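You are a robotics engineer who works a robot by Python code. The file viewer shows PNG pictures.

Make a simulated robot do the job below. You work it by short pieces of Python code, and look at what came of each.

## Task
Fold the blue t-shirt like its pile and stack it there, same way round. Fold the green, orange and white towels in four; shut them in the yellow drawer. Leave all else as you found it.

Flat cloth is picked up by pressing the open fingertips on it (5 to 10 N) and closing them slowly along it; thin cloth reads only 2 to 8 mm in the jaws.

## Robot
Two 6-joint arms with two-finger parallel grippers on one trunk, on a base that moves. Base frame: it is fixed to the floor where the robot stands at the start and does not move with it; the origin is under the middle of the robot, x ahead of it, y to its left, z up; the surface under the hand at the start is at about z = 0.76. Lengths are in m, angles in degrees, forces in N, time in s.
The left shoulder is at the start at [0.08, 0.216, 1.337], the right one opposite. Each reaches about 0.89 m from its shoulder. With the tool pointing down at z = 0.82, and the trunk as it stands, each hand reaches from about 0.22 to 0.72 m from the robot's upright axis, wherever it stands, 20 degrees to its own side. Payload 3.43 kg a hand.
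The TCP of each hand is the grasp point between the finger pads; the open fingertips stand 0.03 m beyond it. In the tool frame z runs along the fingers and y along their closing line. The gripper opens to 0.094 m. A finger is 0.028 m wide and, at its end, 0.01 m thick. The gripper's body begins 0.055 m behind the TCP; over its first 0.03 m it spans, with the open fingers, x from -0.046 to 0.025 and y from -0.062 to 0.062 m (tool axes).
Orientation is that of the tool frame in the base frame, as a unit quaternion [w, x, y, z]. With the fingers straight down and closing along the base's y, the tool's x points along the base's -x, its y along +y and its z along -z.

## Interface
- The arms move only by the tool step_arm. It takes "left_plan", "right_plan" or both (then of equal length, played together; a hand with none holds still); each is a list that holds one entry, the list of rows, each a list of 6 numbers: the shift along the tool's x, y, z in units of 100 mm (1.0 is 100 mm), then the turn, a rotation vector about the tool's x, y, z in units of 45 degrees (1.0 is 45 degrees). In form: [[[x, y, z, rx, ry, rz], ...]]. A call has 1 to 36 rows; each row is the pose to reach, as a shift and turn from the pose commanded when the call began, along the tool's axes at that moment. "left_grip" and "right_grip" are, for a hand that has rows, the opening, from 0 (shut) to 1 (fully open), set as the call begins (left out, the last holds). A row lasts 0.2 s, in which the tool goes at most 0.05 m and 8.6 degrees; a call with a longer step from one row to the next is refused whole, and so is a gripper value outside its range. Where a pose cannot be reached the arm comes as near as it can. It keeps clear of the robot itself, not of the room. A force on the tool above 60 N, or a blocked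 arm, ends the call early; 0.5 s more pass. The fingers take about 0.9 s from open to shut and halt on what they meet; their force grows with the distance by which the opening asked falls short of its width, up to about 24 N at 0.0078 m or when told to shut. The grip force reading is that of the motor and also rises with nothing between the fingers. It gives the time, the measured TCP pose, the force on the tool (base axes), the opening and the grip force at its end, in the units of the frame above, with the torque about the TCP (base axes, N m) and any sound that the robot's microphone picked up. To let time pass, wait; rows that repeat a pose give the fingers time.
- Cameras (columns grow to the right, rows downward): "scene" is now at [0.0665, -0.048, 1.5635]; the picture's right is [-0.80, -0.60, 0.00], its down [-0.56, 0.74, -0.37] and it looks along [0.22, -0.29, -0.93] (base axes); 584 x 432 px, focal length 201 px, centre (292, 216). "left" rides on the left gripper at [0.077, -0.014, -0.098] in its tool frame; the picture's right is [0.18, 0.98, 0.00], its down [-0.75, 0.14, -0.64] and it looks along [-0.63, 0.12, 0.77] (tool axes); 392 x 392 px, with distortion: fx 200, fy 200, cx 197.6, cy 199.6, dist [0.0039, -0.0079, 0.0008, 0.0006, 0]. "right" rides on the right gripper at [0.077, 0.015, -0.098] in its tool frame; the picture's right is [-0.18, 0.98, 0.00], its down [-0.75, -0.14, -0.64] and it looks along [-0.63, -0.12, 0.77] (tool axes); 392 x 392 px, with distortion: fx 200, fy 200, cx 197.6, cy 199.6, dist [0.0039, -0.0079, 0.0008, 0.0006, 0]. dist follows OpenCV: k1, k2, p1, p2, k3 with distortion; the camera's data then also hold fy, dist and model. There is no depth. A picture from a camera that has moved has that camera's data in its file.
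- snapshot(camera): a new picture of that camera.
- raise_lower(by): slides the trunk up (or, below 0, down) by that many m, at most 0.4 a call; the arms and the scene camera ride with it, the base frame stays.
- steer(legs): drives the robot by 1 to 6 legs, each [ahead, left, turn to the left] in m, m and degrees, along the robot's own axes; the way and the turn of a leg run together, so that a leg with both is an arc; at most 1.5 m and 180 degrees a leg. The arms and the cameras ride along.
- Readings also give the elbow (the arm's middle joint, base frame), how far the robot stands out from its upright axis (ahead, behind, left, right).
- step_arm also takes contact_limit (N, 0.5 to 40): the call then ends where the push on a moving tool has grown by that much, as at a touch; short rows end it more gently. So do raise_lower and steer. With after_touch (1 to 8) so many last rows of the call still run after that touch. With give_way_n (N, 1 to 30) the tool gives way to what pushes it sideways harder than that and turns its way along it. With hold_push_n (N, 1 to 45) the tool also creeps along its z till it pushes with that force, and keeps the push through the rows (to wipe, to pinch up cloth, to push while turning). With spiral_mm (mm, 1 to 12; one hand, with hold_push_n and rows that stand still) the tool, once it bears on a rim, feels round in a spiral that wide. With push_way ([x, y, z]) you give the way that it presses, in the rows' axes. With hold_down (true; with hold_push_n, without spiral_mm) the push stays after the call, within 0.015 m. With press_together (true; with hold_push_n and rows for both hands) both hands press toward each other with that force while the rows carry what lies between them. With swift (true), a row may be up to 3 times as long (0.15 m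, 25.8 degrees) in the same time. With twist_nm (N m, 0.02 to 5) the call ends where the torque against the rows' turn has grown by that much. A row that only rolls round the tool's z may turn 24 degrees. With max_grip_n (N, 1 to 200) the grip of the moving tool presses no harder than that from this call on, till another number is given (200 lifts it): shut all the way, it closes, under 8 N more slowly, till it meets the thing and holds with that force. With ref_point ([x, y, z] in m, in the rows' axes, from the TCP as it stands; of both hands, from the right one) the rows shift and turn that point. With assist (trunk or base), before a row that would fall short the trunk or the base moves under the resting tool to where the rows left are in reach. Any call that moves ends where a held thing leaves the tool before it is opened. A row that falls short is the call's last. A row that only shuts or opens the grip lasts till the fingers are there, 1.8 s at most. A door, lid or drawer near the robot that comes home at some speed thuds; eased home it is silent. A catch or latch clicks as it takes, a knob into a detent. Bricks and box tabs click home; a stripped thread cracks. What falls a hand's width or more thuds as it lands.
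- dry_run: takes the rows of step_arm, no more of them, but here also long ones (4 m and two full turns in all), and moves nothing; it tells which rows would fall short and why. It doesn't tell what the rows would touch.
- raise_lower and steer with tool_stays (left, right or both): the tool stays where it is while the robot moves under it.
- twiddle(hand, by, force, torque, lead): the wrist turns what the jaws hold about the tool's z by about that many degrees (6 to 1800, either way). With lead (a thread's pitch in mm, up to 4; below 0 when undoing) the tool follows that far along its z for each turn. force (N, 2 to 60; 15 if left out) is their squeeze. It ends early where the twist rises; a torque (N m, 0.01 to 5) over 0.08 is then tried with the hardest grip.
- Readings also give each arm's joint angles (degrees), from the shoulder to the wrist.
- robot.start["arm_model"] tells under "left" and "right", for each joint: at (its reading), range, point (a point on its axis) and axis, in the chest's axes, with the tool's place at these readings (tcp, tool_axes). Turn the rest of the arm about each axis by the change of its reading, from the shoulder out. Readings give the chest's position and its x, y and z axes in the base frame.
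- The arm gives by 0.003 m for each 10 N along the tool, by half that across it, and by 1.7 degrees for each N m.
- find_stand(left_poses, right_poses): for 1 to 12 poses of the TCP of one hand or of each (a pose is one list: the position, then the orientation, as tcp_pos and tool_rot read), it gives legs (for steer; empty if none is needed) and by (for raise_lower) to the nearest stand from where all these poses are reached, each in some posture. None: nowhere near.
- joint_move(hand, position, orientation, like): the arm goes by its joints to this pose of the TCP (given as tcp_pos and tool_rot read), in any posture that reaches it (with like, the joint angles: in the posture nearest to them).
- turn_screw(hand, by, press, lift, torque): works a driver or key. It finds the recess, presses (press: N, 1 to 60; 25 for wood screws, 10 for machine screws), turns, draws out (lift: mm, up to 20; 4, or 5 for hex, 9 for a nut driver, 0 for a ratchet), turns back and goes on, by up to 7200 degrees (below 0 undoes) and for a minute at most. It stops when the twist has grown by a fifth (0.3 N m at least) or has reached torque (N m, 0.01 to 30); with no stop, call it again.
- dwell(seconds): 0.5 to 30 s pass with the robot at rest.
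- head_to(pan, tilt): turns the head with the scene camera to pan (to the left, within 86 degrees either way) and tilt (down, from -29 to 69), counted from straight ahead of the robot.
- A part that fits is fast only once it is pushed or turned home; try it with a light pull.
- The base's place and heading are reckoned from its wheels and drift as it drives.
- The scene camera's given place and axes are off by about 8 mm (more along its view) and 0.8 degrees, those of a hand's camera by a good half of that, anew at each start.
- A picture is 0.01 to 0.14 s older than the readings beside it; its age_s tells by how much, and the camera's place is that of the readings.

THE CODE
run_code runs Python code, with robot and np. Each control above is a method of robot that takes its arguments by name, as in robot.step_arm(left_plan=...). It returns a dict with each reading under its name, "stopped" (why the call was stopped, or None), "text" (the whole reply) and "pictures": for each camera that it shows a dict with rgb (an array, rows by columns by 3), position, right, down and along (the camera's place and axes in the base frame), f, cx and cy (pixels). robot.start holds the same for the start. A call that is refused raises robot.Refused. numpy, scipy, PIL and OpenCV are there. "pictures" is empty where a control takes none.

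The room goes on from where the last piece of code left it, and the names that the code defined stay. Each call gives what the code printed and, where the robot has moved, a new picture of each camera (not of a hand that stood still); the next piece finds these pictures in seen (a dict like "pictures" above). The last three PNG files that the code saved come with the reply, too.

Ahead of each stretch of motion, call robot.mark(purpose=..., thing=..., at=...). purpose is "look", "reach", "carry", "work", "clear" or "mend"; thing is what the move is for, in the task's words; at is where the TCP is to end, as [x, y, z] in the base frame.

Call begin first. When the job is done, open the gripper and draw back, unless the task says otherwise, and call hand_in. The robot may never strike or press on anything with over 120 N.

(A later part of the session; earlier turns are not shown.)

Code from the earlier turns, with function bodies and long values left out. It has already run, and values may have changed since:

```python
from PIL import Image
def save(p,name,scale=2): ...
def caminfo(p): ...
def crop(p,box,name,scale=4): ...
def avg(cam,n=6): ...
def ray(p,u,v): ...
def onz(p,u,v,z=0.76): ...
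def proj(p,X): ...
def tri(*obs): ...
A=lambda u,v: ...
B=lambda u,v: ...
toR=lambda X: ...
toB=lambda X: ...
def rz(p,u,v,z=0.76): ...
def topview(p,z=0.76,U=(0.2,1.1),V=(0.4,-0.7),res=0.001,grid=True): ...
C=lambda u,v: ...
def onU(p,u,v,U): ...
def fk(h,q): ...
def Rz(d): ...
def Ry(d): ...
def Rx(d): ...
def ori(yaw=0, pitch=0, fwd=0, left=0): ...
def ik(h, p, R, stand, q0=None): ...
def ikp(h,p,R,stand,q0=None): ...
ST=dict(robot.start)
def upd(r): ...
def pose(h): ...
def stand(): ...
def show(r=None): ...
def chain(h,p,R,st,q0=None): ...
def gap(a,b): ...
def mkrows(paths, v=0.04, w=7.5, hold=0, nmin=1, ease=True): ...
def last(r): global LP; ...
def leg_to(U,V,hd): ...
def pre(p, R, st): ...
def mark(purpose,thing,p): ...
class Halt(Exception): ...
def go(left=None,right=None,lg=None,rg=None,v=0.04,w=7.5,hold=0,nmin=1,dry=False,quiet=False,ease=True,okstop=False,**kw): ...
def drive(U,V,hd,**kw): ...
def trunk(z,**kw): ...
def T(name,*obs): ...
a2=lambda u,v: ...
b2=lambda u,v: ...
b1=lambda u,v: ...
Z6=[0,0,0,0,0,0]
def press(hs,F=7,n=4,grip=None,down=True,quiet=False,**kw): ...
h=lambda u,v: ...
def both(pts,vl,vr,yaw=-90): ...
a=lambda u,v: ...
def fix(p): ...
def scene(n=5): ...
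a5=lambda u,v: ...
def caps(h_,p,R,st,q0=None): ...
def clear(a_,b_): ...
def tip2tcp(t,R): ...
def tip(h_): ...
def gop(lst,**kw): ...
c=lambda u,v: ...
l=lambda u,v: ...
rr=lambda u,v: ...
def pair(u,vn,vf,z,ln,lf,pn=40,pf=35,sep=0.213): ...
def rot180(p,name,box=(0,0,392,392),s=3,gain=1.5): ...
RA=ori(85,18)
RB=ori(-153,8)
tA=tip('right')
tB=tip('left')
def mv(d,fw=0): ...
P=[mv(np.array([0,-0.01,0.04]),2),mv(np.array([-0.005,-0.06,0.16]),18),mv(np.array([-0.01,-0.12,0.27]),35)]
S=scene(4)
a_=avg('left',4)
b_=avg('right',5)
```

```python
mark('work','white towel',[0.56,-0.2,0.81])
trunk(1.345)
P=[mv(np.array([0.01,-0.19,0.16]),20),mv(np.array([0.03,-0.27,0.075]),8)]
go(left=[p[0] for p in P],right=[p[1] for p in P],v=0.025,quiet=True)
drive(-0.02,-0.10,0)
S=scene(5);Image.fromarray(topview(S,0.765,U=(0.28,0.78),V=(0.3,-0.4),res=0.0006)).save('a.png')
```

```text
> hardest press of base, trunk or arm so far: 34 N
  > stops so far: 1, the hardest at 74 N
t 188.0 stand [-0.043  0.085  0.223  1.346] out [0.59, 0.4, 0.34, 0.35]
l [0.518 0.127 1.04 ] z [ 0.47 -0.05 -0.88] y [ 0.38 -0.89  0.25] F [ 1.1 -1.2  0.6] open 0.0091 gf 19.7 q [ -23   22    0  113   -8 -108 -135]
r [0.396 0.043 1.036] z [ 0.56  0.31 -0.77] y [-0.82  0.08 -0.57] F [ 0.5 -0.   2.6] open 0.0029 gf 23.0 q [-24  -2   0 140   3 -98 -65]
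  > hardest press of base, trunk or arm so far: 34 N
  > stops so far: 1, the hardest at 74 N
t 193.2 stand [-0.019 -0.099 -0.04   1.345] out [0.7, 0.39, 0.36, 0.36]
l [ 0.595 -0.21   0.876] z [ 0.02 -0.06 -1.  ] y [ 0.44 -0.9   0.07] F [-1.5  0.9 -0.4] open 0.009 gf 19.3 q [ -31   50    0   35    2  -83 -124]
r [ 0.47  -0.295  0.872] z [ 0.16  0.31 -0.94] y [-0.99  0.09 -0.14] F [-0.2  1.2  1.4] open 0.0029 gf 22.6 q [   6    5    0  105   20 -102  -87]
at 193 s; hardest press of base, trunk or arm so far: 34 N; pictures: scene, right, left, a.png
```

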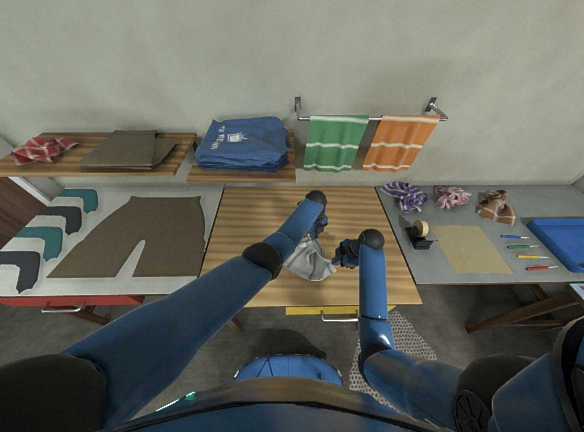

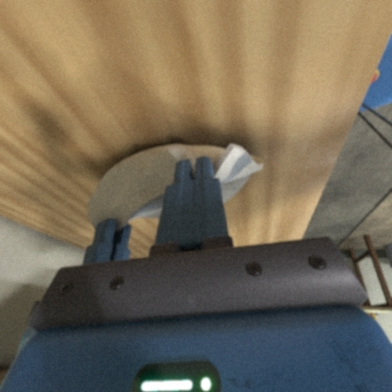

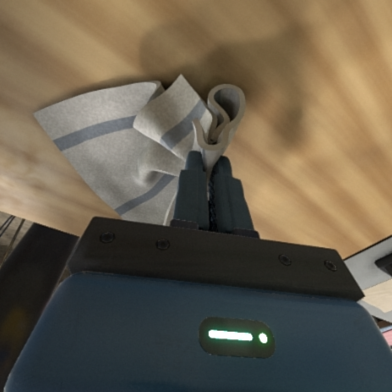

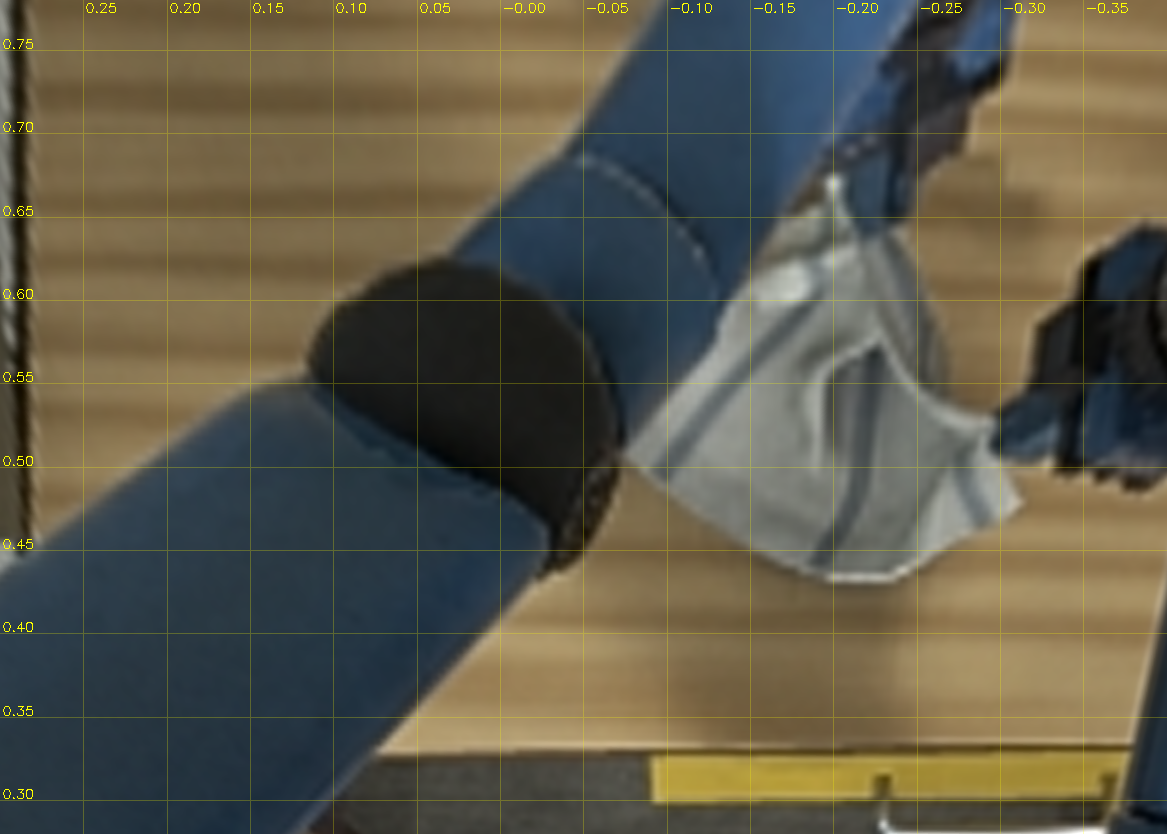

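```python
pl,Rl=pose('left');pr,Rr=pose('right')
go(left=[(pl+[0.018,-0.035,-0.058],Rl)],right=[(pr+[0.015,-0.06,-0.06],Rr)],v=0.02,quiet=True)
mark('clear','white towel',[0.5,-0.3,0.92])
pl,Rl=pose('left');pr,Rr=pose('right')
go(left=[(pl+[0,0,0.003],Rl)],right=[(pr+[0,0,0.003],Rr)],lg=0.44,rg=0.44,nmin=3,quiet=True)
go(left=[(pl+[-0.005,0.01,0.06],Rl),([0.52,-0.02,0.90],ori(-100,0,5))],right=[(pr+[0,-0.01,0.06],Rr),([0.50,-0.36,0.90],ori(85,5,5))])
S=scene(5);Image.fromarray(topview(S,0.765,U=(0.33,0.78),V=(0.1,-0.5),res=0.0005)).save('a.png')
```

```text
Traceback (most recent call last):
  File "code70", line 3, in <module>
    go(left=[(pl+[0.018,-0.035,-0.058],Rl)],right=[(pr+[0.015,-0.06,-0.06],Rr)],v=0.02,quiet=True)
    ~~^^^^^^^^^^^^^^^^^^^^^^^^^^^^^^^^^^^^^^^^^^^^^^^^^^^^^^^^^^^^^^^^^^^^^^^^^^^^^^^^^^^^^^^^^^^^
  File "code9", line 10, in go
    if 'fall short' in d['text'] and 'assist' not in kw: raise Halt(d['text'])
                                                         ^^^^^^^^^^^^^^^^^^^^^
Halt: left hand would fall short: row 3, 4, 5, 6 (row 3: the arm is stretched; short by 0.016 m and 0.0 degrees; the last pose is in reach with the trunk moved by -0.15 m; with assist the robot looks for a place from which the rows are in reach)
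at 193 s; hardest press of base, trunk or arm so far: 34 N; pictures: scene
```

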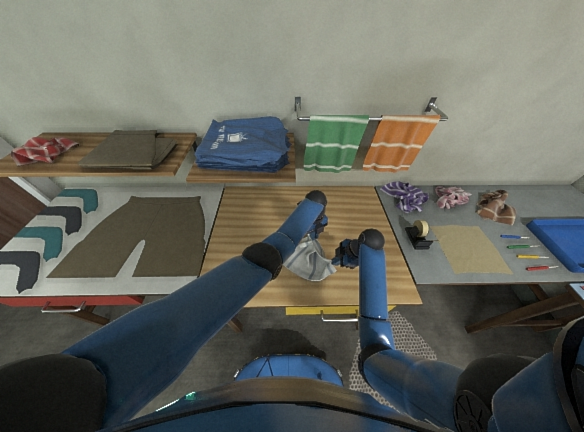

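```python
mark('work','white towel',[0.6,-0.23,0.82])
pl,Rl=pose('left');pr,Rr=pose('right')
Rl2=Rx(-18)@Ry(-10)@Rl
go(left=[(tip2tcp(tip('left')+[0.012,-0.03,-0.055],Rl2),Rl2)],right=[(pr+[0.012,-0.055,-0.058],Rr)],v=0.02,quiet=True)
mark('clear','white towel',[0.5,-0.3,0.92])
pl,Rl=pose('left');pr,Rr=pose('right')
go(left=[(pl+[0,0,0.003],Rl)],right=[(pr+[0,0,0.003],Rr)],lg=0.44,rg=0.44,nmin=3,quiet=True)
go(left=[(pl+[-0.01,0.02,0.06],Rl),([0.52,0.0,0.90],ori(-100,0,5))],right=[(pr+[0,-0.01,0.06],Rr),([0.50,-0.38,0.90],ori(85,5,5))])
S=scene(5);Image.fromarray(topview(S,0.765,U=(0.33,0.78),V=(0.1,-0.5),res=0.0005)).save('a.png')
```

```text
> left joints allow a turn about the tool's z of: [80.0, -250.0]
  > right joints allow a turn about the tool's z of: [260.0, -70.0]
  > hardest press of base, trunk or arm so far: 34 N
  > stops so far: 1, the hardest at 74 N
t 199.3 stand [-0.019 -0.098 -0.022  1.346] out [0.59, 0.39, 0.36, 0.39]
l [0.521 0.001 0.899] z [ 0.09 -0.01 -1.  ] y [ 0.98 -0.18  0.09] F [ 0.3 -0.4  0.1] open 0.0411 gf 0.0 q [ -15   18    0   95   -1 -108  -86]
r [ 0.5  -0.38  0.9 ] z [ 0.09  0.09 -0.99] y [-0.99  0.09 -0.08] F [-1.2  0.5  0.6] open 0.0418 gf 0.1 q [  11   14    0  100    6 -111  -94]
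at 199 s; hardest press of base, trunk or arm so far: 34 N; pictures: scene, right, left, a.png
```

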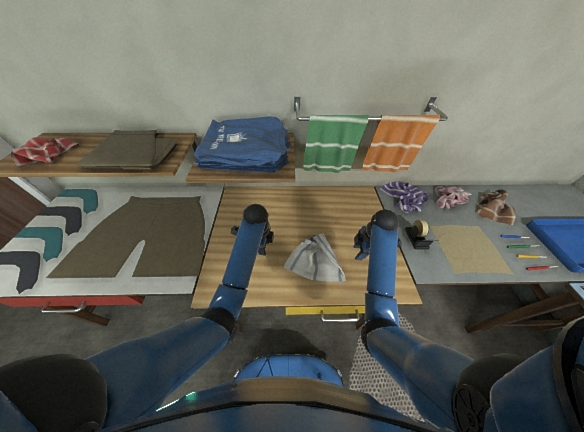

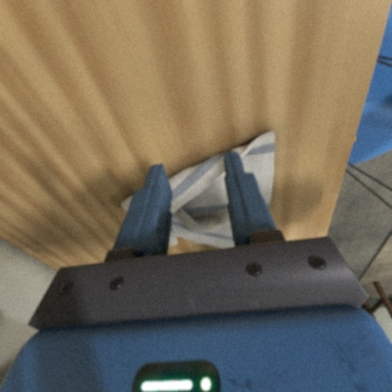

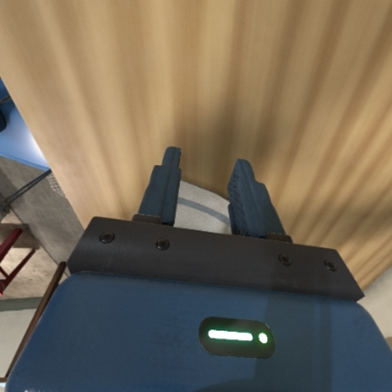

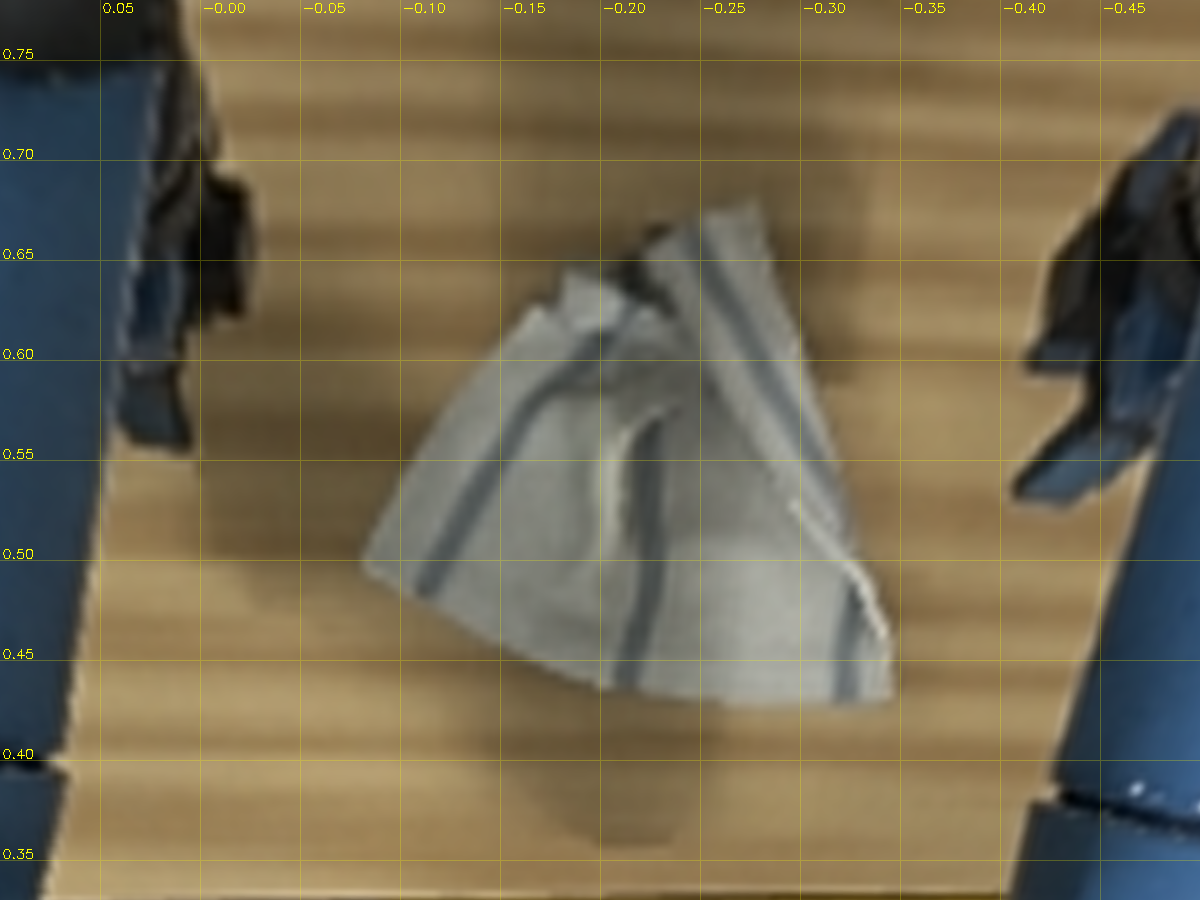

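```python
RD_=ori(-114,0);RA=ori(90,0)
tD=np.array([0.511,-0.112,0.765]);tA=np.array([0.451,-0.317,0.765])
mark('reach','white towel',tip2tcp(tD,RD_))
go(left=[(tip2tcp(tD+[0,0.0,0.035],RD_),RD_)],right=[(tip2tcp(tA+[0,0,0.035],RA),RA)],lg=0.44,rg=0.42,v=0.035)
WL3=avg('left',4);WR3=avg('right',4)
Image.fromarray(np.hstack([topview(WL3,0.765,U=(0.40,0.62),V=(-0.03,-0.22),res=0.0003),topview(WR3,0.765,U=(0.40,0.62),V=(-0.22,-0.41),res=0.0003)])).save('a.png')
```

```text
> left joints allow a turn about the tool's z of: [80.0, -250.0]
  > right joints allow a turn about the tool's z of: [260.0, -80.0]
  > hardest press of base, trunk or arm so far: 34 N
  > stops so far: 1, the hardest at 74 N
t 200.8 stand [-0.019 -0.098 -0.017  1.346] out [0.58, 0.39, 0.36, 0.36]
l [ 0.51  -0.112  0.829] z [-0.  0. -1.] y [ 0.91 -0.41 -0.01] F [0.  1.  1.3] open 0.0411 gf 0.0 q [-27  25   0  72   0 -97 -87]
r [ 0.451 -0.317  0.829] z [ 0. -0. -1.] y [-1.    0.01 -0.  ] F [ 1.1 -2.   2. ] open 0.0387 gf 0.0 q [   0    6    0   99    0 -105  -90]
at 201 s; hardest press of base, trunk or arm so far: 34 N; pictures: scene, right, left, a.png
```

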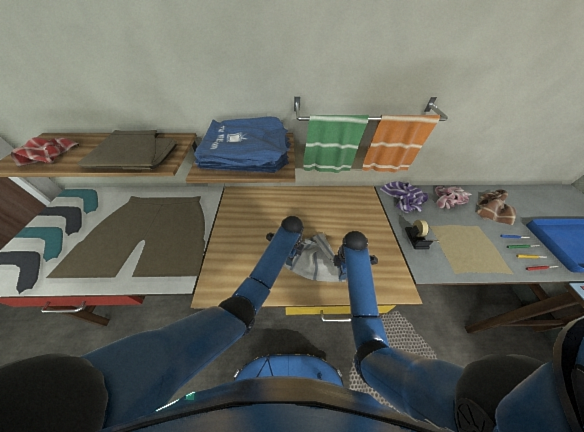

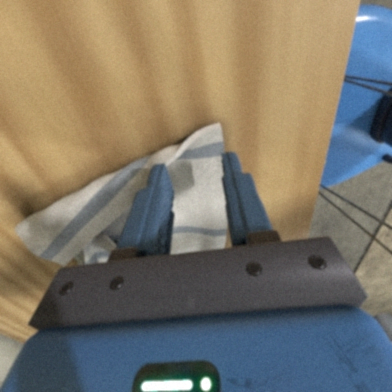

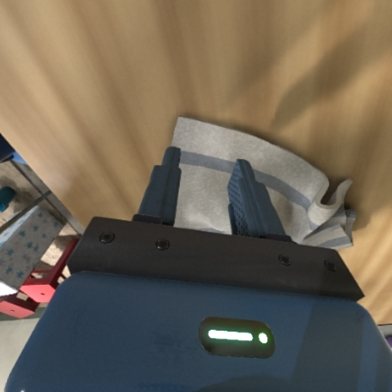

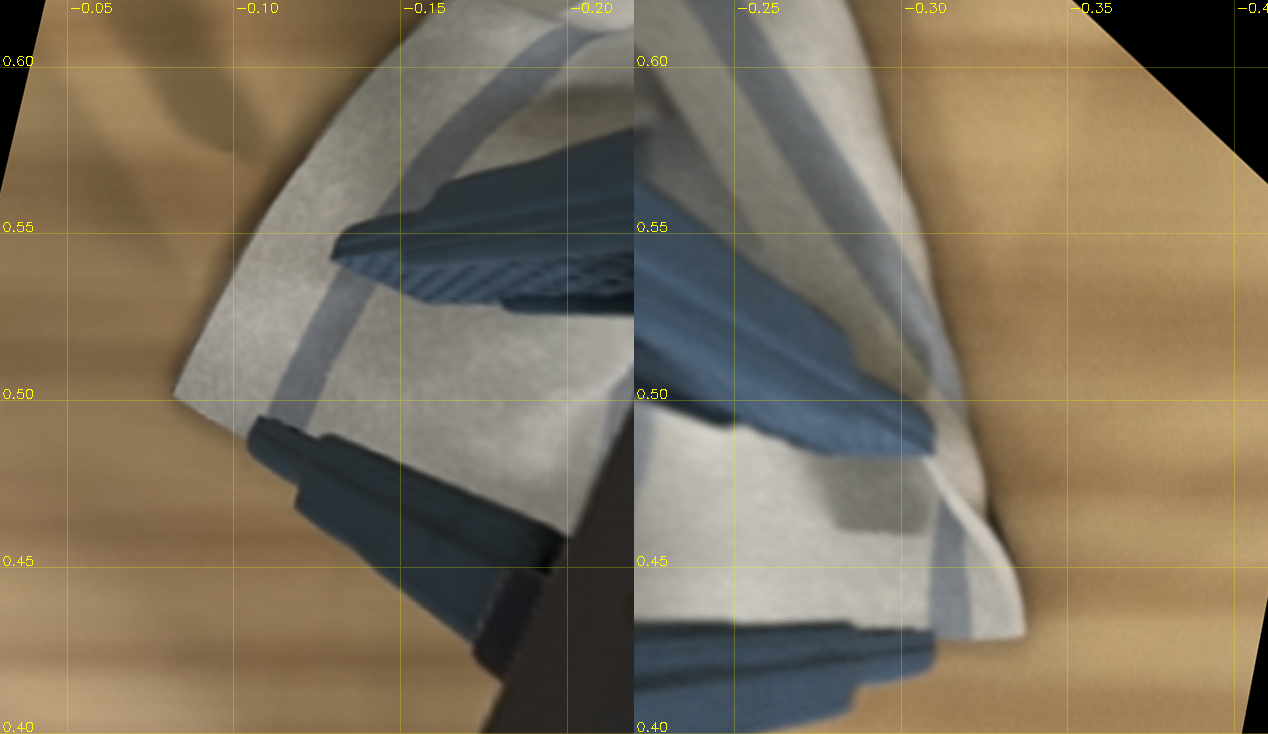

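```python
RD_=ori(-118,0)
tD=np.array([0.5145,-0.119,0.77]);tA=np.array([0.453,-0.298,0.77])
go(left=[(tip2tcp(tD,RD_),RD_)],right=[(tip2tcp(tA,RA),RA)],v=0.018,rg=0.38,quiet=True)
press(['left','right'],7,5,down=False)
press(['left','right'],7,6,grip=0.0,down=False)
a_=avg('left',3);b_=avg('right',4)
rot180(a_,'a.png',(120,80,300,220),5,1.2);rot180(b_,'b.png',(100,80,280,220),5,1.3)
```

```text
> left joints allow a turn about the tool's z of: [80.0, -260.0]
  > right joints allow a turn about the tool's z of: [260.0, -80.0]
  > hardest press of base, trunk or arm so far: 34 N
  > stops so far: 1, the hardest at 74 N
t 203.1 stand [-0.02  -0.098 -0.017  1.346] out [0.59, 0.39, 0.36, 0.36]
l [ 0.515 -0.119  0.794] z [-0.  0. -1.] y [ 0.89 -0.46 -0.  ] F [-1.2 -0.   4.9] open 0.041 gf 0.0 q [-28  27   0  63   0 -90 -90]
r [ 0.452 -0.298  0.796] z [ 0.   -0.01 -1.  ] y [-1. -0. -0.] F [-0.6  0.2  3.8] open 0.0358 gf 0.1 q [ -2   6   0  93   0 -99 -88]
  > left joints allow a turn about the tool's z of: [80.0, -260.0]
  > right joints allow a turn about the tool's z of: [260.0, -80.0]
  > hardest press of base, trunk or arm so far: 34 N
  > stops so far: 1, the hardest at 74 N
t 209.3 stand [-0.021 -0.097 -0.017  1.346] out [0.59, 0.39, 0.36, 0.36]
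l [ 0.516 -0.12   0.794] z [ 0. -0. -1.] y [ 0.88 -0.47  0.  ] F [-0.2  1.6  7.4] open 0.0006 gf 1.9 q [-28  27   0  63   0 -89 -90]
r [ 0.452 -0.297  0.796] z [ 0. -0. -1.] y [-1.   -0.01 -0.  ] F [0.5 2.4 7.3] open 0.0042 gf 24.2 q [ -2   6   0  93   0 -99 -88]
at 209 s; hardest press of base, trunk or arm so far: 34 N; pictures: scene, right, left, a.png, b.png
```

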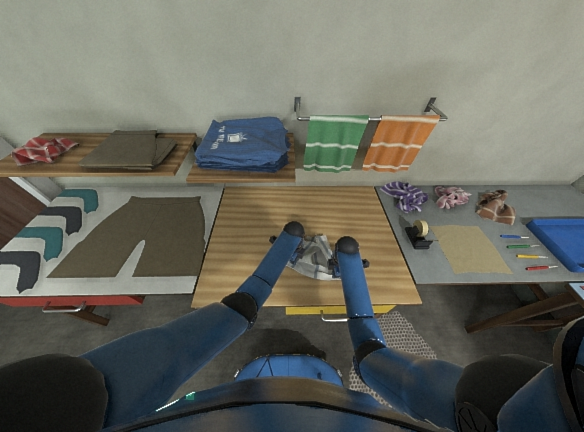

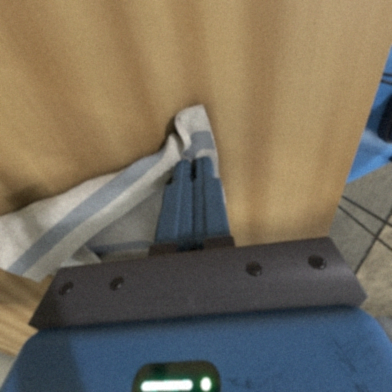

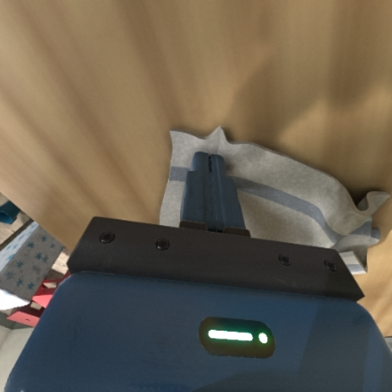

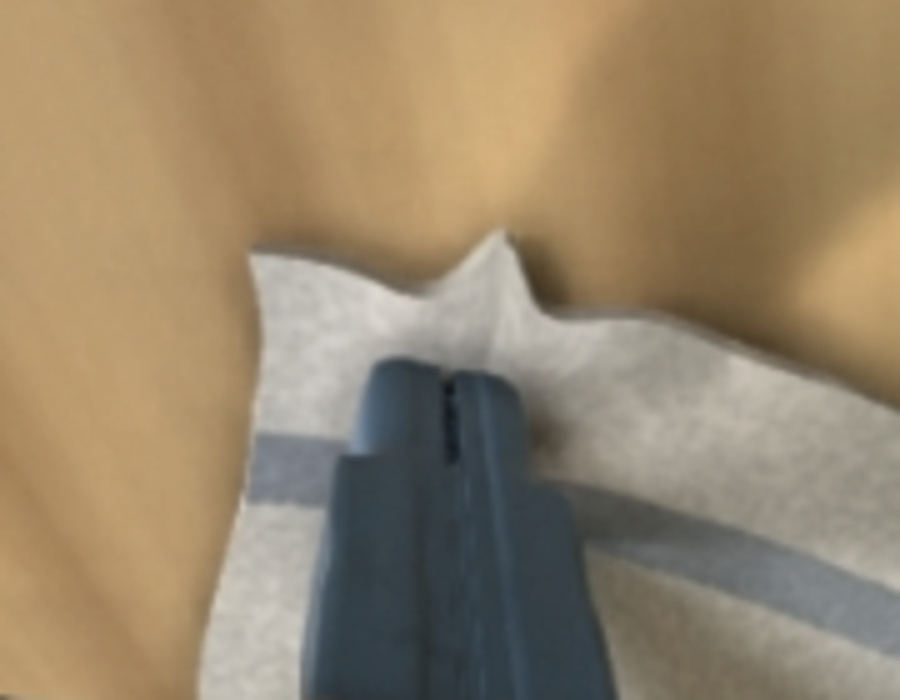

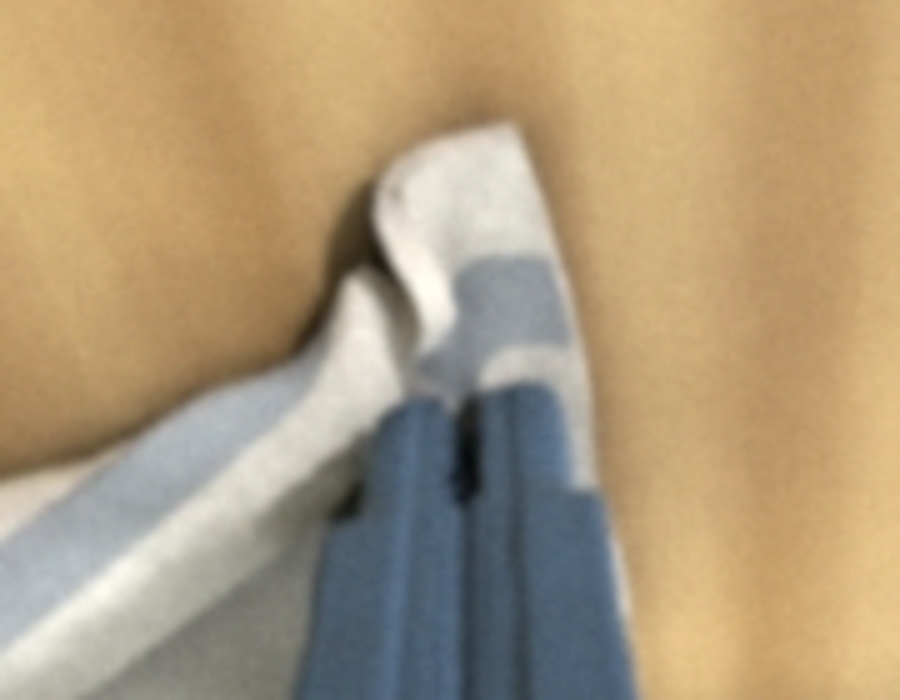

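```python
mark('mend','white towel',[0.523,-0.124,0.795])
pl,Rl=pose('left')
go(left=[(pl+[0,0,0.012],Rl)],quiet=True)
go(left=[(pl+[0.008,-0.004,0.016],Rl)],lg=0.68,nmin=3)
WL3=avg('left',3);Image.fromarray(topview(WL3,0.765,U=(0.42,0.64),V=(-0.03,-0.25),res=0.0003)).save('a.png')
```

```text
STOPPED: stopped in row 1 (left hand): the held thing left the tool; the commanded pose is now the measured one
  > left joints allow a turn about the tool's z of: [80.0, -260.0]
  > hardest press of base, trunk or arm so far: 34 N
  > stops so far: 1, the hardest at 74 N
  > stopped in row 1 (left hand): the held thing left the tool; the commanded pose is now the measured one
t 210.6 stand [-0.019 -0.098 -0.022  1.345] out [0.59, 0.39, 0.36, 0.36]
l [ 0.515 -0.119  0.802] z [-0. -0. -1.] y [ 0.88 -0.47 -0.  ] F [0.2 0.7 0.7] open 0.0 gf 0.1 q [-27  26   0  65   0 -91 -90]
r [ 0.452 -0.297  0.797] z [ 0. -0. -1.] y [-1. -0. -0.] F [0.3 0.6 4.7] open 0.004 gf 23.6 q [ -2   6   0  93   0 -99 -88]
Traceback (most recent call last):
  File "code74", line 4, in <module>
    go(left=[(pl+[0,0,0.012],Rl)],quiet=True)
    ~~^^^^^^^^^^^^^^^^^^^^^^^^^^^^^^^^^^^^^^^
  File "code9", line 17, in go
    if bad: raise Halt('move ended early')
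            ^^^^^^^^^^^^^^^^^^^^^^^^^^^^^^
Halt: move ended early
at 211 s; hardest press of base, trunk or arm so far: 34 N; pictures: scene, left
```

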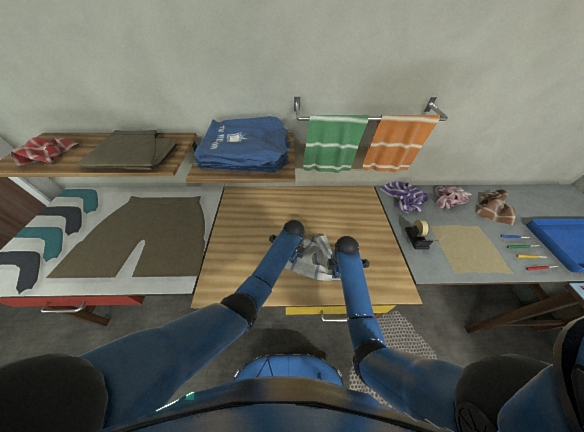

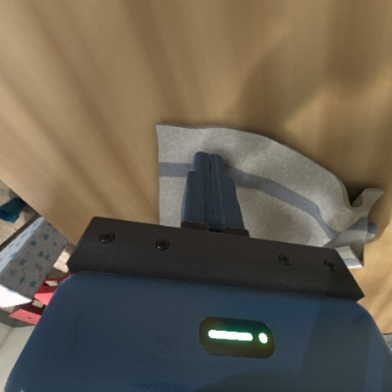

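```python
WL3=avg('left',3)
D_=rz(WL3,156.5,124.5,0.765);E_=rz(WL3,160,205,0.765);print(D_,E_,rz(WL3,215,128,0.765))
e=(E_-D_)/np.linalg.norm(E_-D_);d=np.array([-e[1],e[0],0]);yaw=np.degrees(np.arctan2(-d[0],d[1]));print(e,d,yaw)
tD=D_+0.024*e+0.039*d;tD[2]=0.772;RD_=ori(yaw,0);print(tD)
assert -130<yaw<-100
go(left=[(tip2tcp(tD+[0,0,0.004],RD_),RD_)],lg=0.68,nmin=4,quiet=True)
press(['left'],6,6,down=False)
press(['left'],6,6,grip=0.0,down=False)
a_=avg('left',3);rot180(a_,'a.png',(120,80,300,220),5,1.2)
```

```text
[ 0.4977 -0.0824  0.765 ] [ 0.4707 -0.1489  0.765 ] [ 0.5342 -0.0961  0.765 ]
[-0.377  -0.9262  0.    ] [ 0.9262 -0.377   0.    ] -112.15002647343888
[ 0.5248 -0.1194  0.772 ]
  > left joints allow a turn about the tool's z of: [80.0, -250.0]
  > hardest press of base, trunk or arm so far: 34 N
  > stops so far: 1, the hardest at 74 N
t 213.3 stand [-0.02  -0.098 -0.017  1.346] out [0.6, 0.39, 0.36, 0.36]
l [ 0.525 -0.119  0.798] z [-0. -0. -1.] y [ 0.92 -0.38 -0.  ] F [-0.6  0.3  2.3] open 0.0638 gf 0.0 q [-27  28   0  61   0 -89 -86]
r [ 0.452 -0.297  0.797] z [ 0. -0. -1.] y [-1. -0. -0.] F [0.3 0.3 4.6] open 0.004 gf 24.3 q [ -2   6   0  93   0 -99 -88]
  > left joints allow a turn about the tool's z of: [80.0, -250.0]
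  > hardest press of base, trunk or arm so far: 34 N
  > stops so far: 1, the hardest at 74 N
t 215.2 stand [-0.02  -0.098 -0.017  1.346] out [0.6, 0.39, 0.36, 0.36]
l [ 0.525 -0.119  0.794] z [-0. -0. -1.] y [ 0.93 -0.38 -0.  ] F [-0.1 -0.4  6.5] open 0.0 gf 19.0 q [-27  28   0  60   0 -88 -85]
r [ 0.452 -0.297  0.797] z [ 0. -0. -1.] y [-1. -0. -0.] F [1.1 0.2 4.4] open 0.004 gf 24.3 q [ -2   6   0  93   0 -99 -88]
at 215 s; hardest press of base, trunk or arm so far: 34 N; pictures: scene, left, a.png
```

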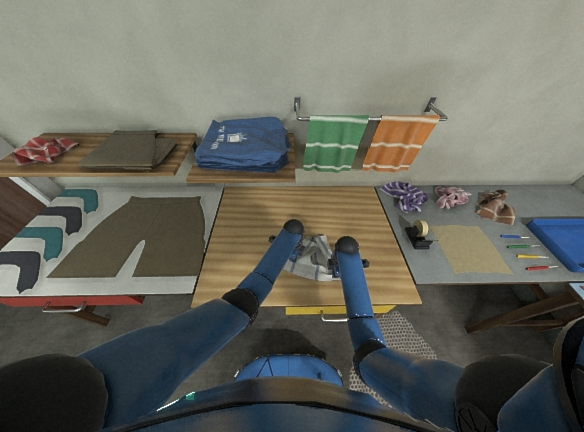

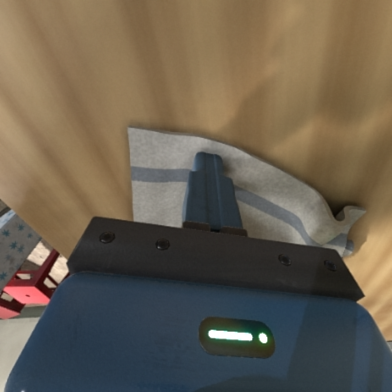

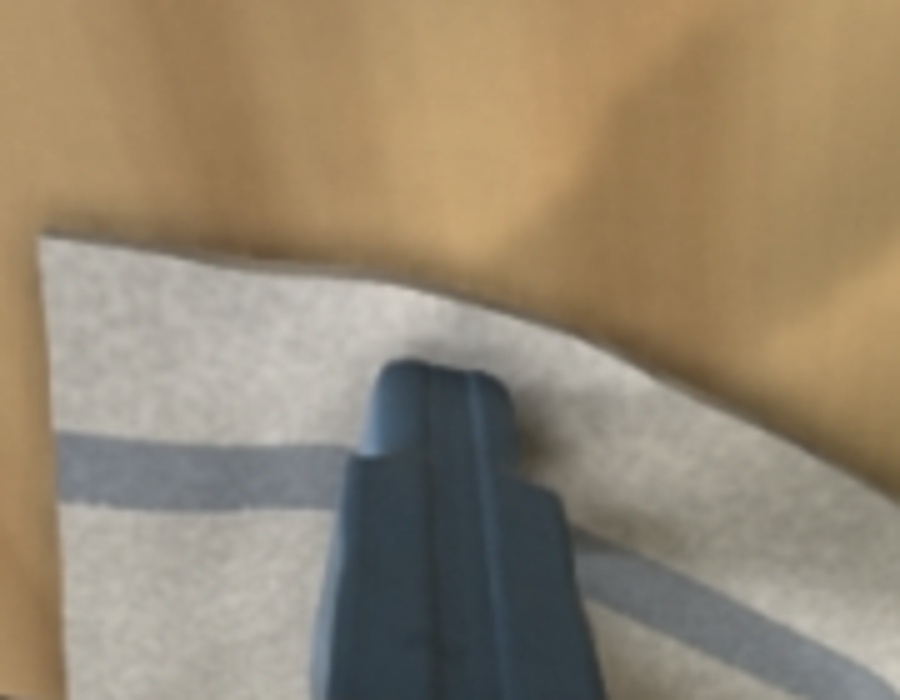

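```python
def fz(h_): return ST[h_+'_wrist_force'][2]
def pinch(hs,F=9,pw=None,slow=6):
    kw={} if pw is None else dict(push_way=pw)
    for i in range(3):
        press(hs,F,6 if i==0 else 4,down=False,quiet=True,**kw)
        print('press',[(round(fz(h_),1),round(pose(h_)[0][2],4)) for h_ in hs])
        if min(fz(h_) for h_ in hs)>=F-2.5: break
    else: raise Halt('no press')
    press(hs,F,8,grip=0.0,down=False,quiet=True,max_grip_n=slow,**kw)
    print('slow',ST['time'],[(ST[h_+'_opening'],ST[h_+'_gripper_force']) for h_ in hs])
    r=upd(robot.step_arm(**{h_+'_plan':[[Z6]*2] for h_ in hs},**{h_+'_grip':0.0 for h_ in hs},max_grip_n=200));show(r)
mark('mend','white towel',[0.525,-0.12,0.795])
pl,Rl=pose('left')
go(left=[(pl+[0,0,0.012],Rl)],lg=0.02,quiet=True,okstop=True)
go(left=[(pl+[0.002,-0.003,0.010],Rl)],lg=0.7,nmin=3,quiet=True)
go(left=[(pl+[0.002,-0.003,0.004],Rl)],quiet=True)
pinch(['left'])
a_=avg('left',3);rot180(a_,'a.png',(120,80,300,220),5,1.2)
```

```text
press [(8.5, np.float64(0.7937))]
slow 225.7 [(0.0099, 5.1)]
  > left joints allow a turn about the tool's z of: [80.0, -250.0]
  > hardest press of base, trunk or arm so far: 34 N
  > stops so far: 1, the hardest at 74 N
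t 226.5 stand [-0.021 -0.098 -0.017  1.346] out [0.6, 0.39, 0.36, 0.36]
l [ 0.527 -0.122  0.794] z [ 0.01 -0.01 -1.  ] y [ 0.93 -0.37  0.01] F [-0.2 -1.4  8.5] open 0.0077 gf 19.4 q [-27  29   0  59   0 -88 -85]
r [ 0.452 -0.297  0.797] z [ 0. -0. -1.] y [-1. -0. -0.] F [0.9 0.4 3.8] open 0.004 gf 23.6 q [ -2   6   0  93   0 -99 -88]
at 227 s; hardest press of base, trunk or arm so far: 34 N; pictures: scene, left, a.png
```

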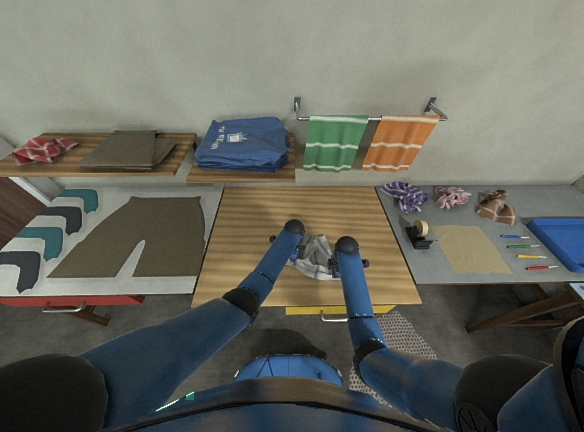

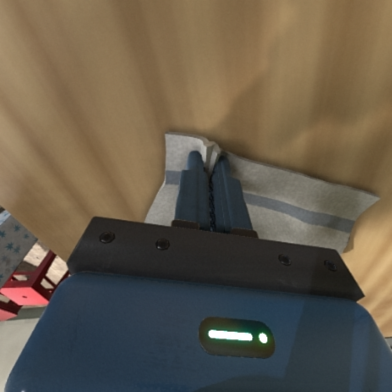

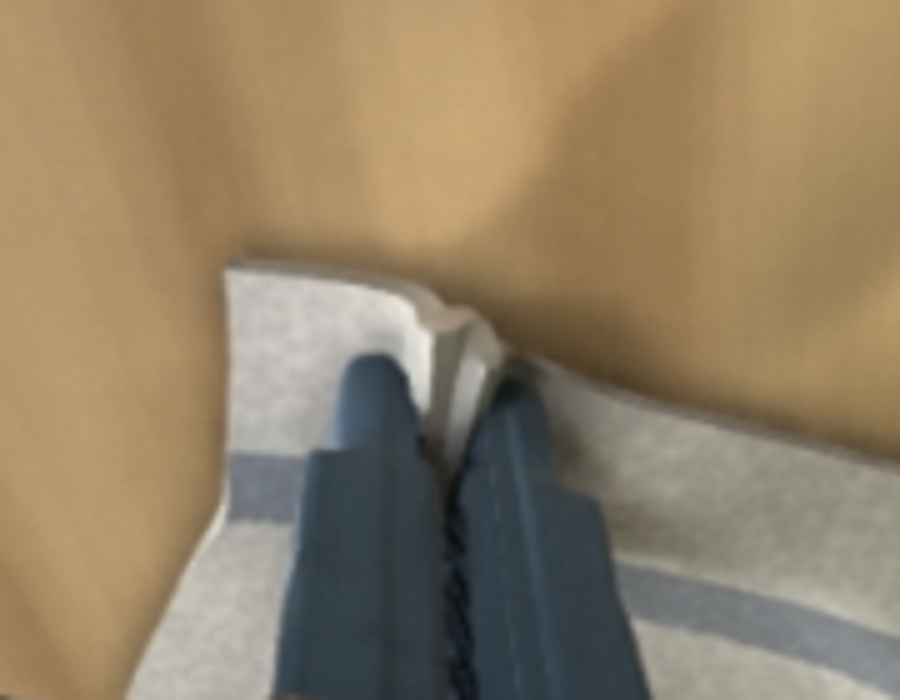

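```python
mark('work','white towel',[0.40,0.05,1.05])
def lr(u,vc,z,f=0,sep=0.207,dz=0,du=0):
    Rl=ori(-90,0,f);Rr=ori(90,0,f)
    return (tip2tcp([u+du,vc+sep/2,z+dz],Rl),Rl),(tip2tcp([u,vc-sep/2,z],Rr),Rr)
def golr(lst,**kw):
    P=[lr(*x) for x in lst];return go(left=[p[0] for p in P],right=[p[1] for p in P],**kw)
tl,tr=tip('left'),tip('right')
l1=(tip2tcp(tl+[-0.005,0.01,0.05],ori(-108,0,3)),ori(-108,0,3));r1=(tip2tcp(tr+[0.005,0.005,0.05],ori(90,0,3)),ori(90,0,3))
a1,b1_=lr(0.47,-0.10,0.95,22,0.2,0,0.02);a2_,b2_=lr(0.43,0.04,1.04,38)
go(left=[l1,a1,a2_],right=[r1,b1_,b2_],v=0.03)
S=scene(4);rot180(S,'a.png',(160,170,360,330),6,1.2)
```

```text
Traceback (most recent call last):
  File "code77", line 11, in <module>
    go(left=[l1,a1,a2_],right=[r1,b1_,b2_],v=0.03)
    ~~^^^^^^^^^^^^^^^^^^^^^^^^^^^^^^^^^^^^^^^^^^^^
  File "code9", line 10, in go
    if 'fall short' in d['text'] and 'assist' not in kw: raise Halt(d['text'])
                                                         ^^^^^^^^^^^^^^^^^^^^^
Halt: left hand would fall short: row 15 (row 15: joint 3 at its end (1 is at the shoulder); short by 0.014 m and 1.0 degrees; the last pose is in reach with the trunk moved by 0.05 m; with assist the robot looks for a place from which the rows are in reach)
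at 227 s; hardest press of base, trunk or arm so far: 34 N; pictures: scene
```

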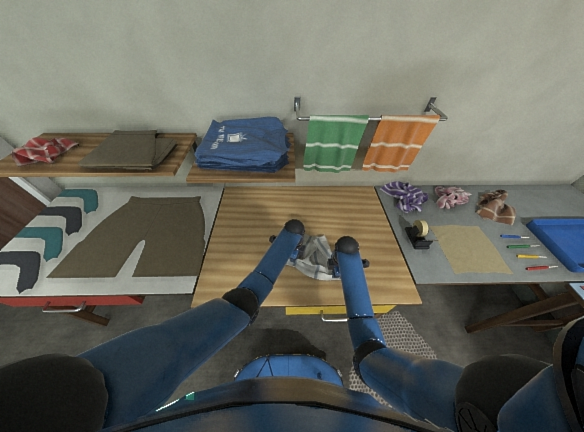

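```python
mark('work','white towel',[0.56,0.05,1.05])
a1,b1_=lr(0.52,-0.10,0.94,18,0.2,0,0.02);a2_,b2_=lr(0.575,0.04,1.03,32)
go(left=[l1,a1,a2_],right=[r1,b1_,b2_],v=0.03)
S=scene(4);rot180(S,'a.png',(160,170,360,330),6,1.2)
```

```text
> left joints allow a turn about the tool's z of: [80.0, -260.0]
  > right joints allow a turn about the tool's z of: [230.0, -100.0]
  > hardest press of base, trunk or arm so far: 34 N
  > stops so far: 1, the hardest at 74 N
t 229.8 stand [-0.019 -0.098 -0.022  1.345] out [0.61, 0.39, 0.36, 0.36]
l [0.561 0.143 1.052] z [ 0.52  0.   -0.85] y [ 0.85 -0.01  0.52] F [-0.2 -3.   1.6] open 0.0072 gf 17.3 q [   4   19    0  119    2 -107  -93]
r [ 0.559 -0.063  1.056] z [ 0.53  0.01 -0.85] y [-0.85  0.   -0.53] F [0.6 0.6 1.8] open 0.0035 gf 24.1 q [ -32   28    0  104  -17 -104  -66]
at 231 s; hardest press of base, trunk or arm so far: 34 N; pictures: scene, right, left, a.png
```

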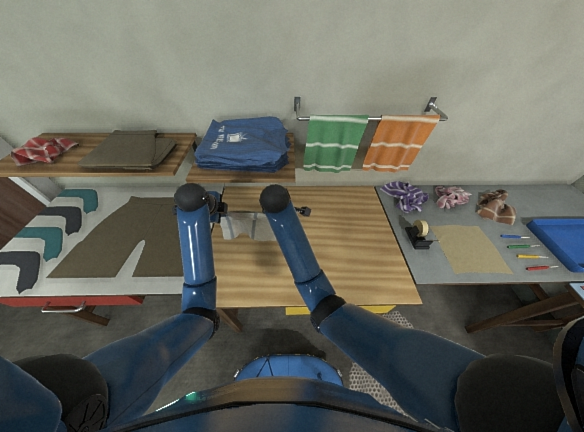

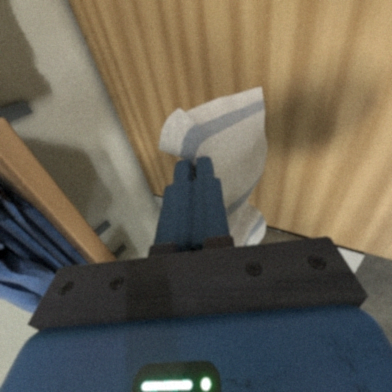

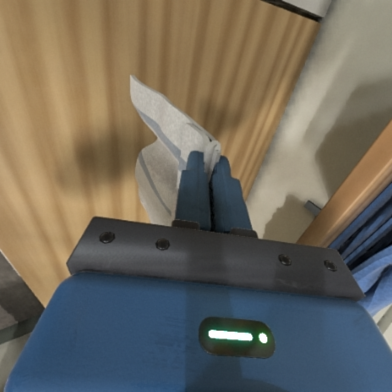

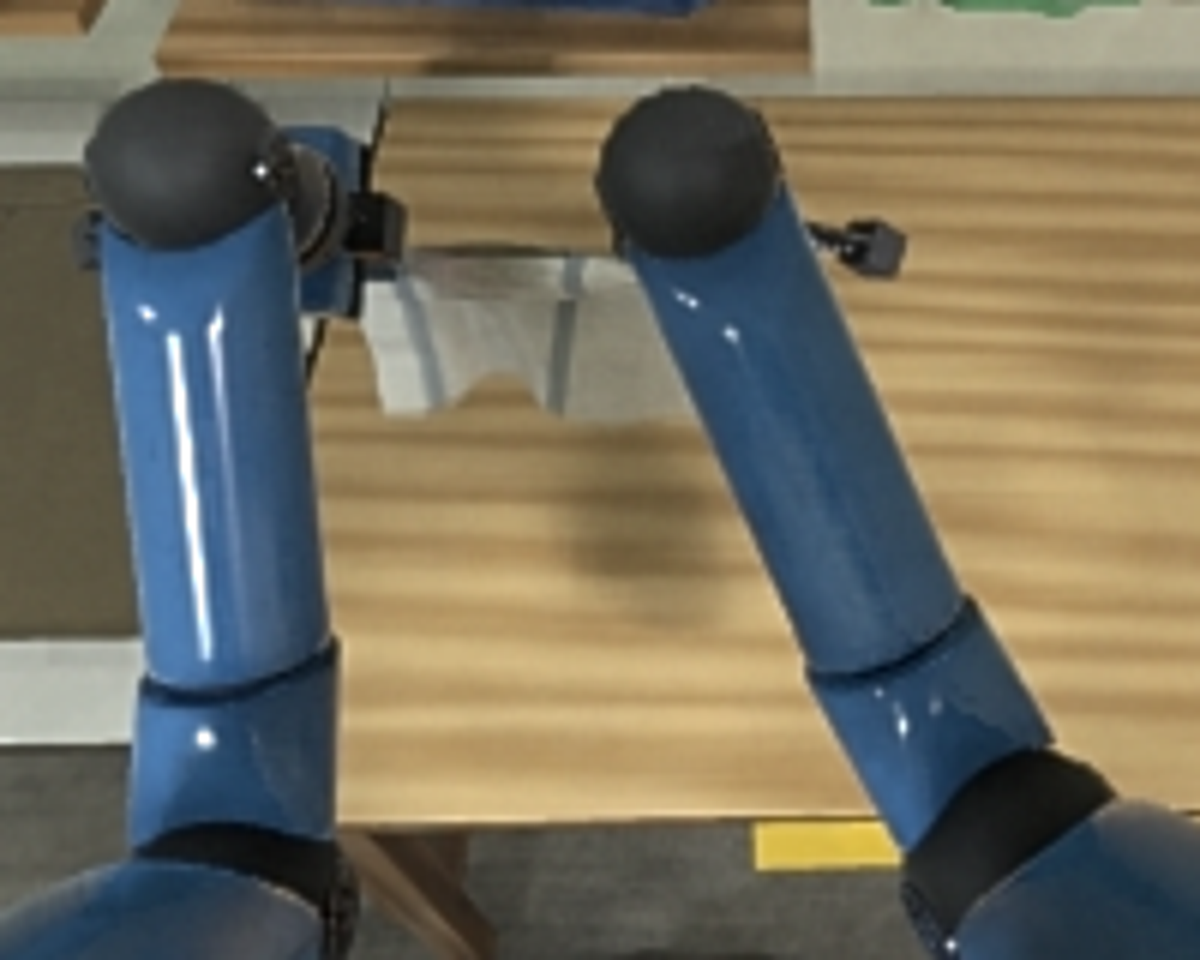

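```python
mark('work','white towel',[0.35,0.04,0.83])
golr([(0.615,0.04,0.99,28,0.205,-0.008),(0.55,0.04,0.935,20,0.205,-0.012),(0.45,0.04,0.865,8,0.205,-0.012),(0.35,0.04,0.805,0,0.205,-0.005)],v=0.022)
S=scene(5);Image.fromarray(topview(S,0.765,U=(0.28,0.68),V=(0.3,-0.2),res=0.0005)).save('a.png')
```

```text
> left joints allow a turn about the tool's z of: [70.0, -260.0]
  > right joints allow a turn about the tool's z of: [220.0, -120.0]
  > hardest press of base, trunk or arm so far: 34 N
  > stops so far: 1, the hardest at 74 N
t 235.1 stand [-0.02  -0.098 -0.017  1.346] out [0.42, 0.39, 0.36, 0.36]
l [0.35  0.141 0.829] z [ 0.01 -0.   -1.  ] y [ 1.   -0.    0.01] F [ 0.7 -1.6 -0.6] open 0.0072 gf 18.1 q [   5  -10    0  116    0 -105  -95]
r [ 0.349 -0.064  0.835] z [ 0. -0. -1.] y [-1. -0. -0.] F [2.  1.4 2. ] open 0.0035 gf 24.2 q [ -41    5    0  101    0 -106  -49]
at 235 s; hardest press of base, trunk or arm so far: 34 N; pictures: scene, right, left, a.png
```

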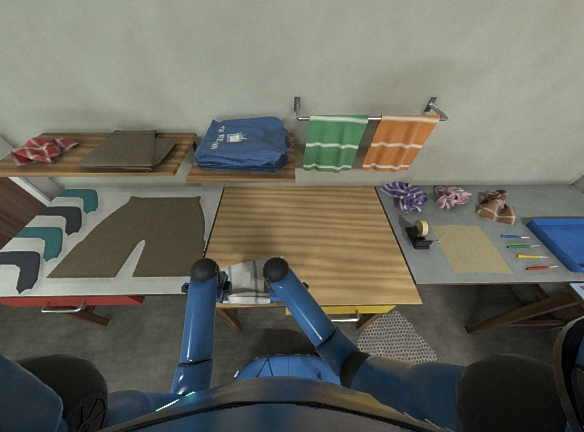

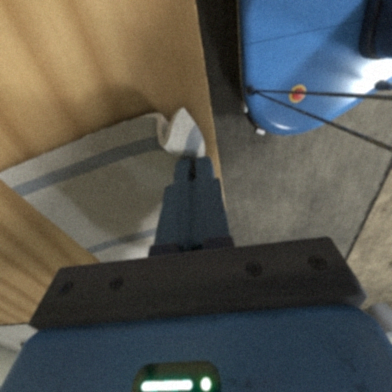

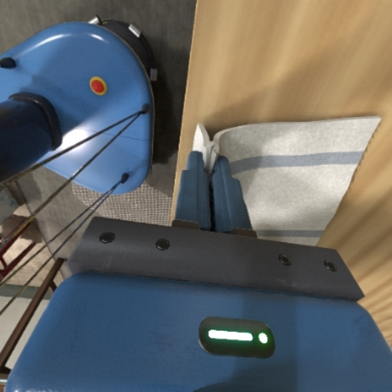

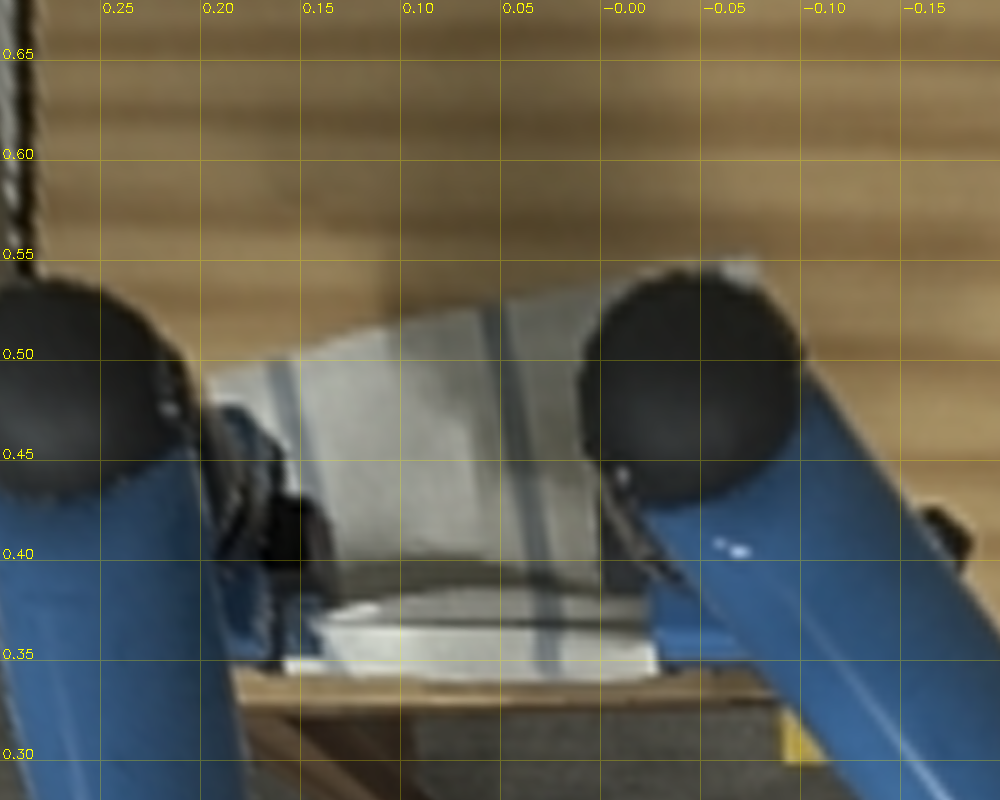

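```python
golr([(0.338,0.04,0.777,0,0.207,0,-0.004)],v=0.015,quiet=True)
mark('clear','white towel',[0.42,0.04,0.88])
pl,Rl=pose('left');pr,Rr=pose('right')
go(left=[(pl+[-0.01,0,0.004],Rl)],right=[(pr+[-0.006,0,0.004],Rr)],lg=0.7,rg=0.7,nmin=4,quiet=True)
go(left=[(pl+[-0.005,0,0.04],Rl),([0.385,0.165,0.875],ori(-80,0,10))],right=[(pr+[-0.005,0,0.04],Rr),([0.425,-0.085,0.875],ori(100,0,8))],v=0.03)
S=scene(5);Image.fromarray(topview(S,0.765,U=(0.25,0.65),V=(0.3,-0.2),res=0.0005)).save('a.png')
WL3=avg('left',3);WR3=avg('right',3)
Image.fromarray(np.hstack([topview(WL3,0.765,U=(0.25,0.65),V=(0.3,0.05),res=0.0005),topview(WR3,0.765,U=(0.25,0.65),V=(0.05,-0.2),res=0.0005)])).save('b.png')
```

```text
> left joints allow a turn about the tool's z of: [80.0, -260.0]
  > right joints allow a turn about the tool's z of: [240.0, -100.0]
  > hardest press of base, trunk or arm so far: 34 N
  > stops so far: 1, the hardest at 74 N
t 239.6 stand [-0.02  -0.098 -0.017  1.346] out [0.49, 0.39, 0.36, 0.36]
l [0.384 0.165 0.875] z [ 0.18  0.   -0.98] y [0.97 0.18 0.17] F [-1.6  0.1  1.3] open 0.0659 gf 0.0 q [   9   -8    0  122    2 -104  -89]
r [ 0.425 -0.085  0.876] z [ 0.14  0.   -0.99] y [-0.98 -0.17 -0.14] F [-0.4 -0.3 -0.6] open 0.0656 gf 0.0 q [ -34   10    0  102   -5 -105  -67]
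at 240 s; hardest press of base, trunk or arm so far: 34 N; pictures: scene, right, left, a.png, b.png
```

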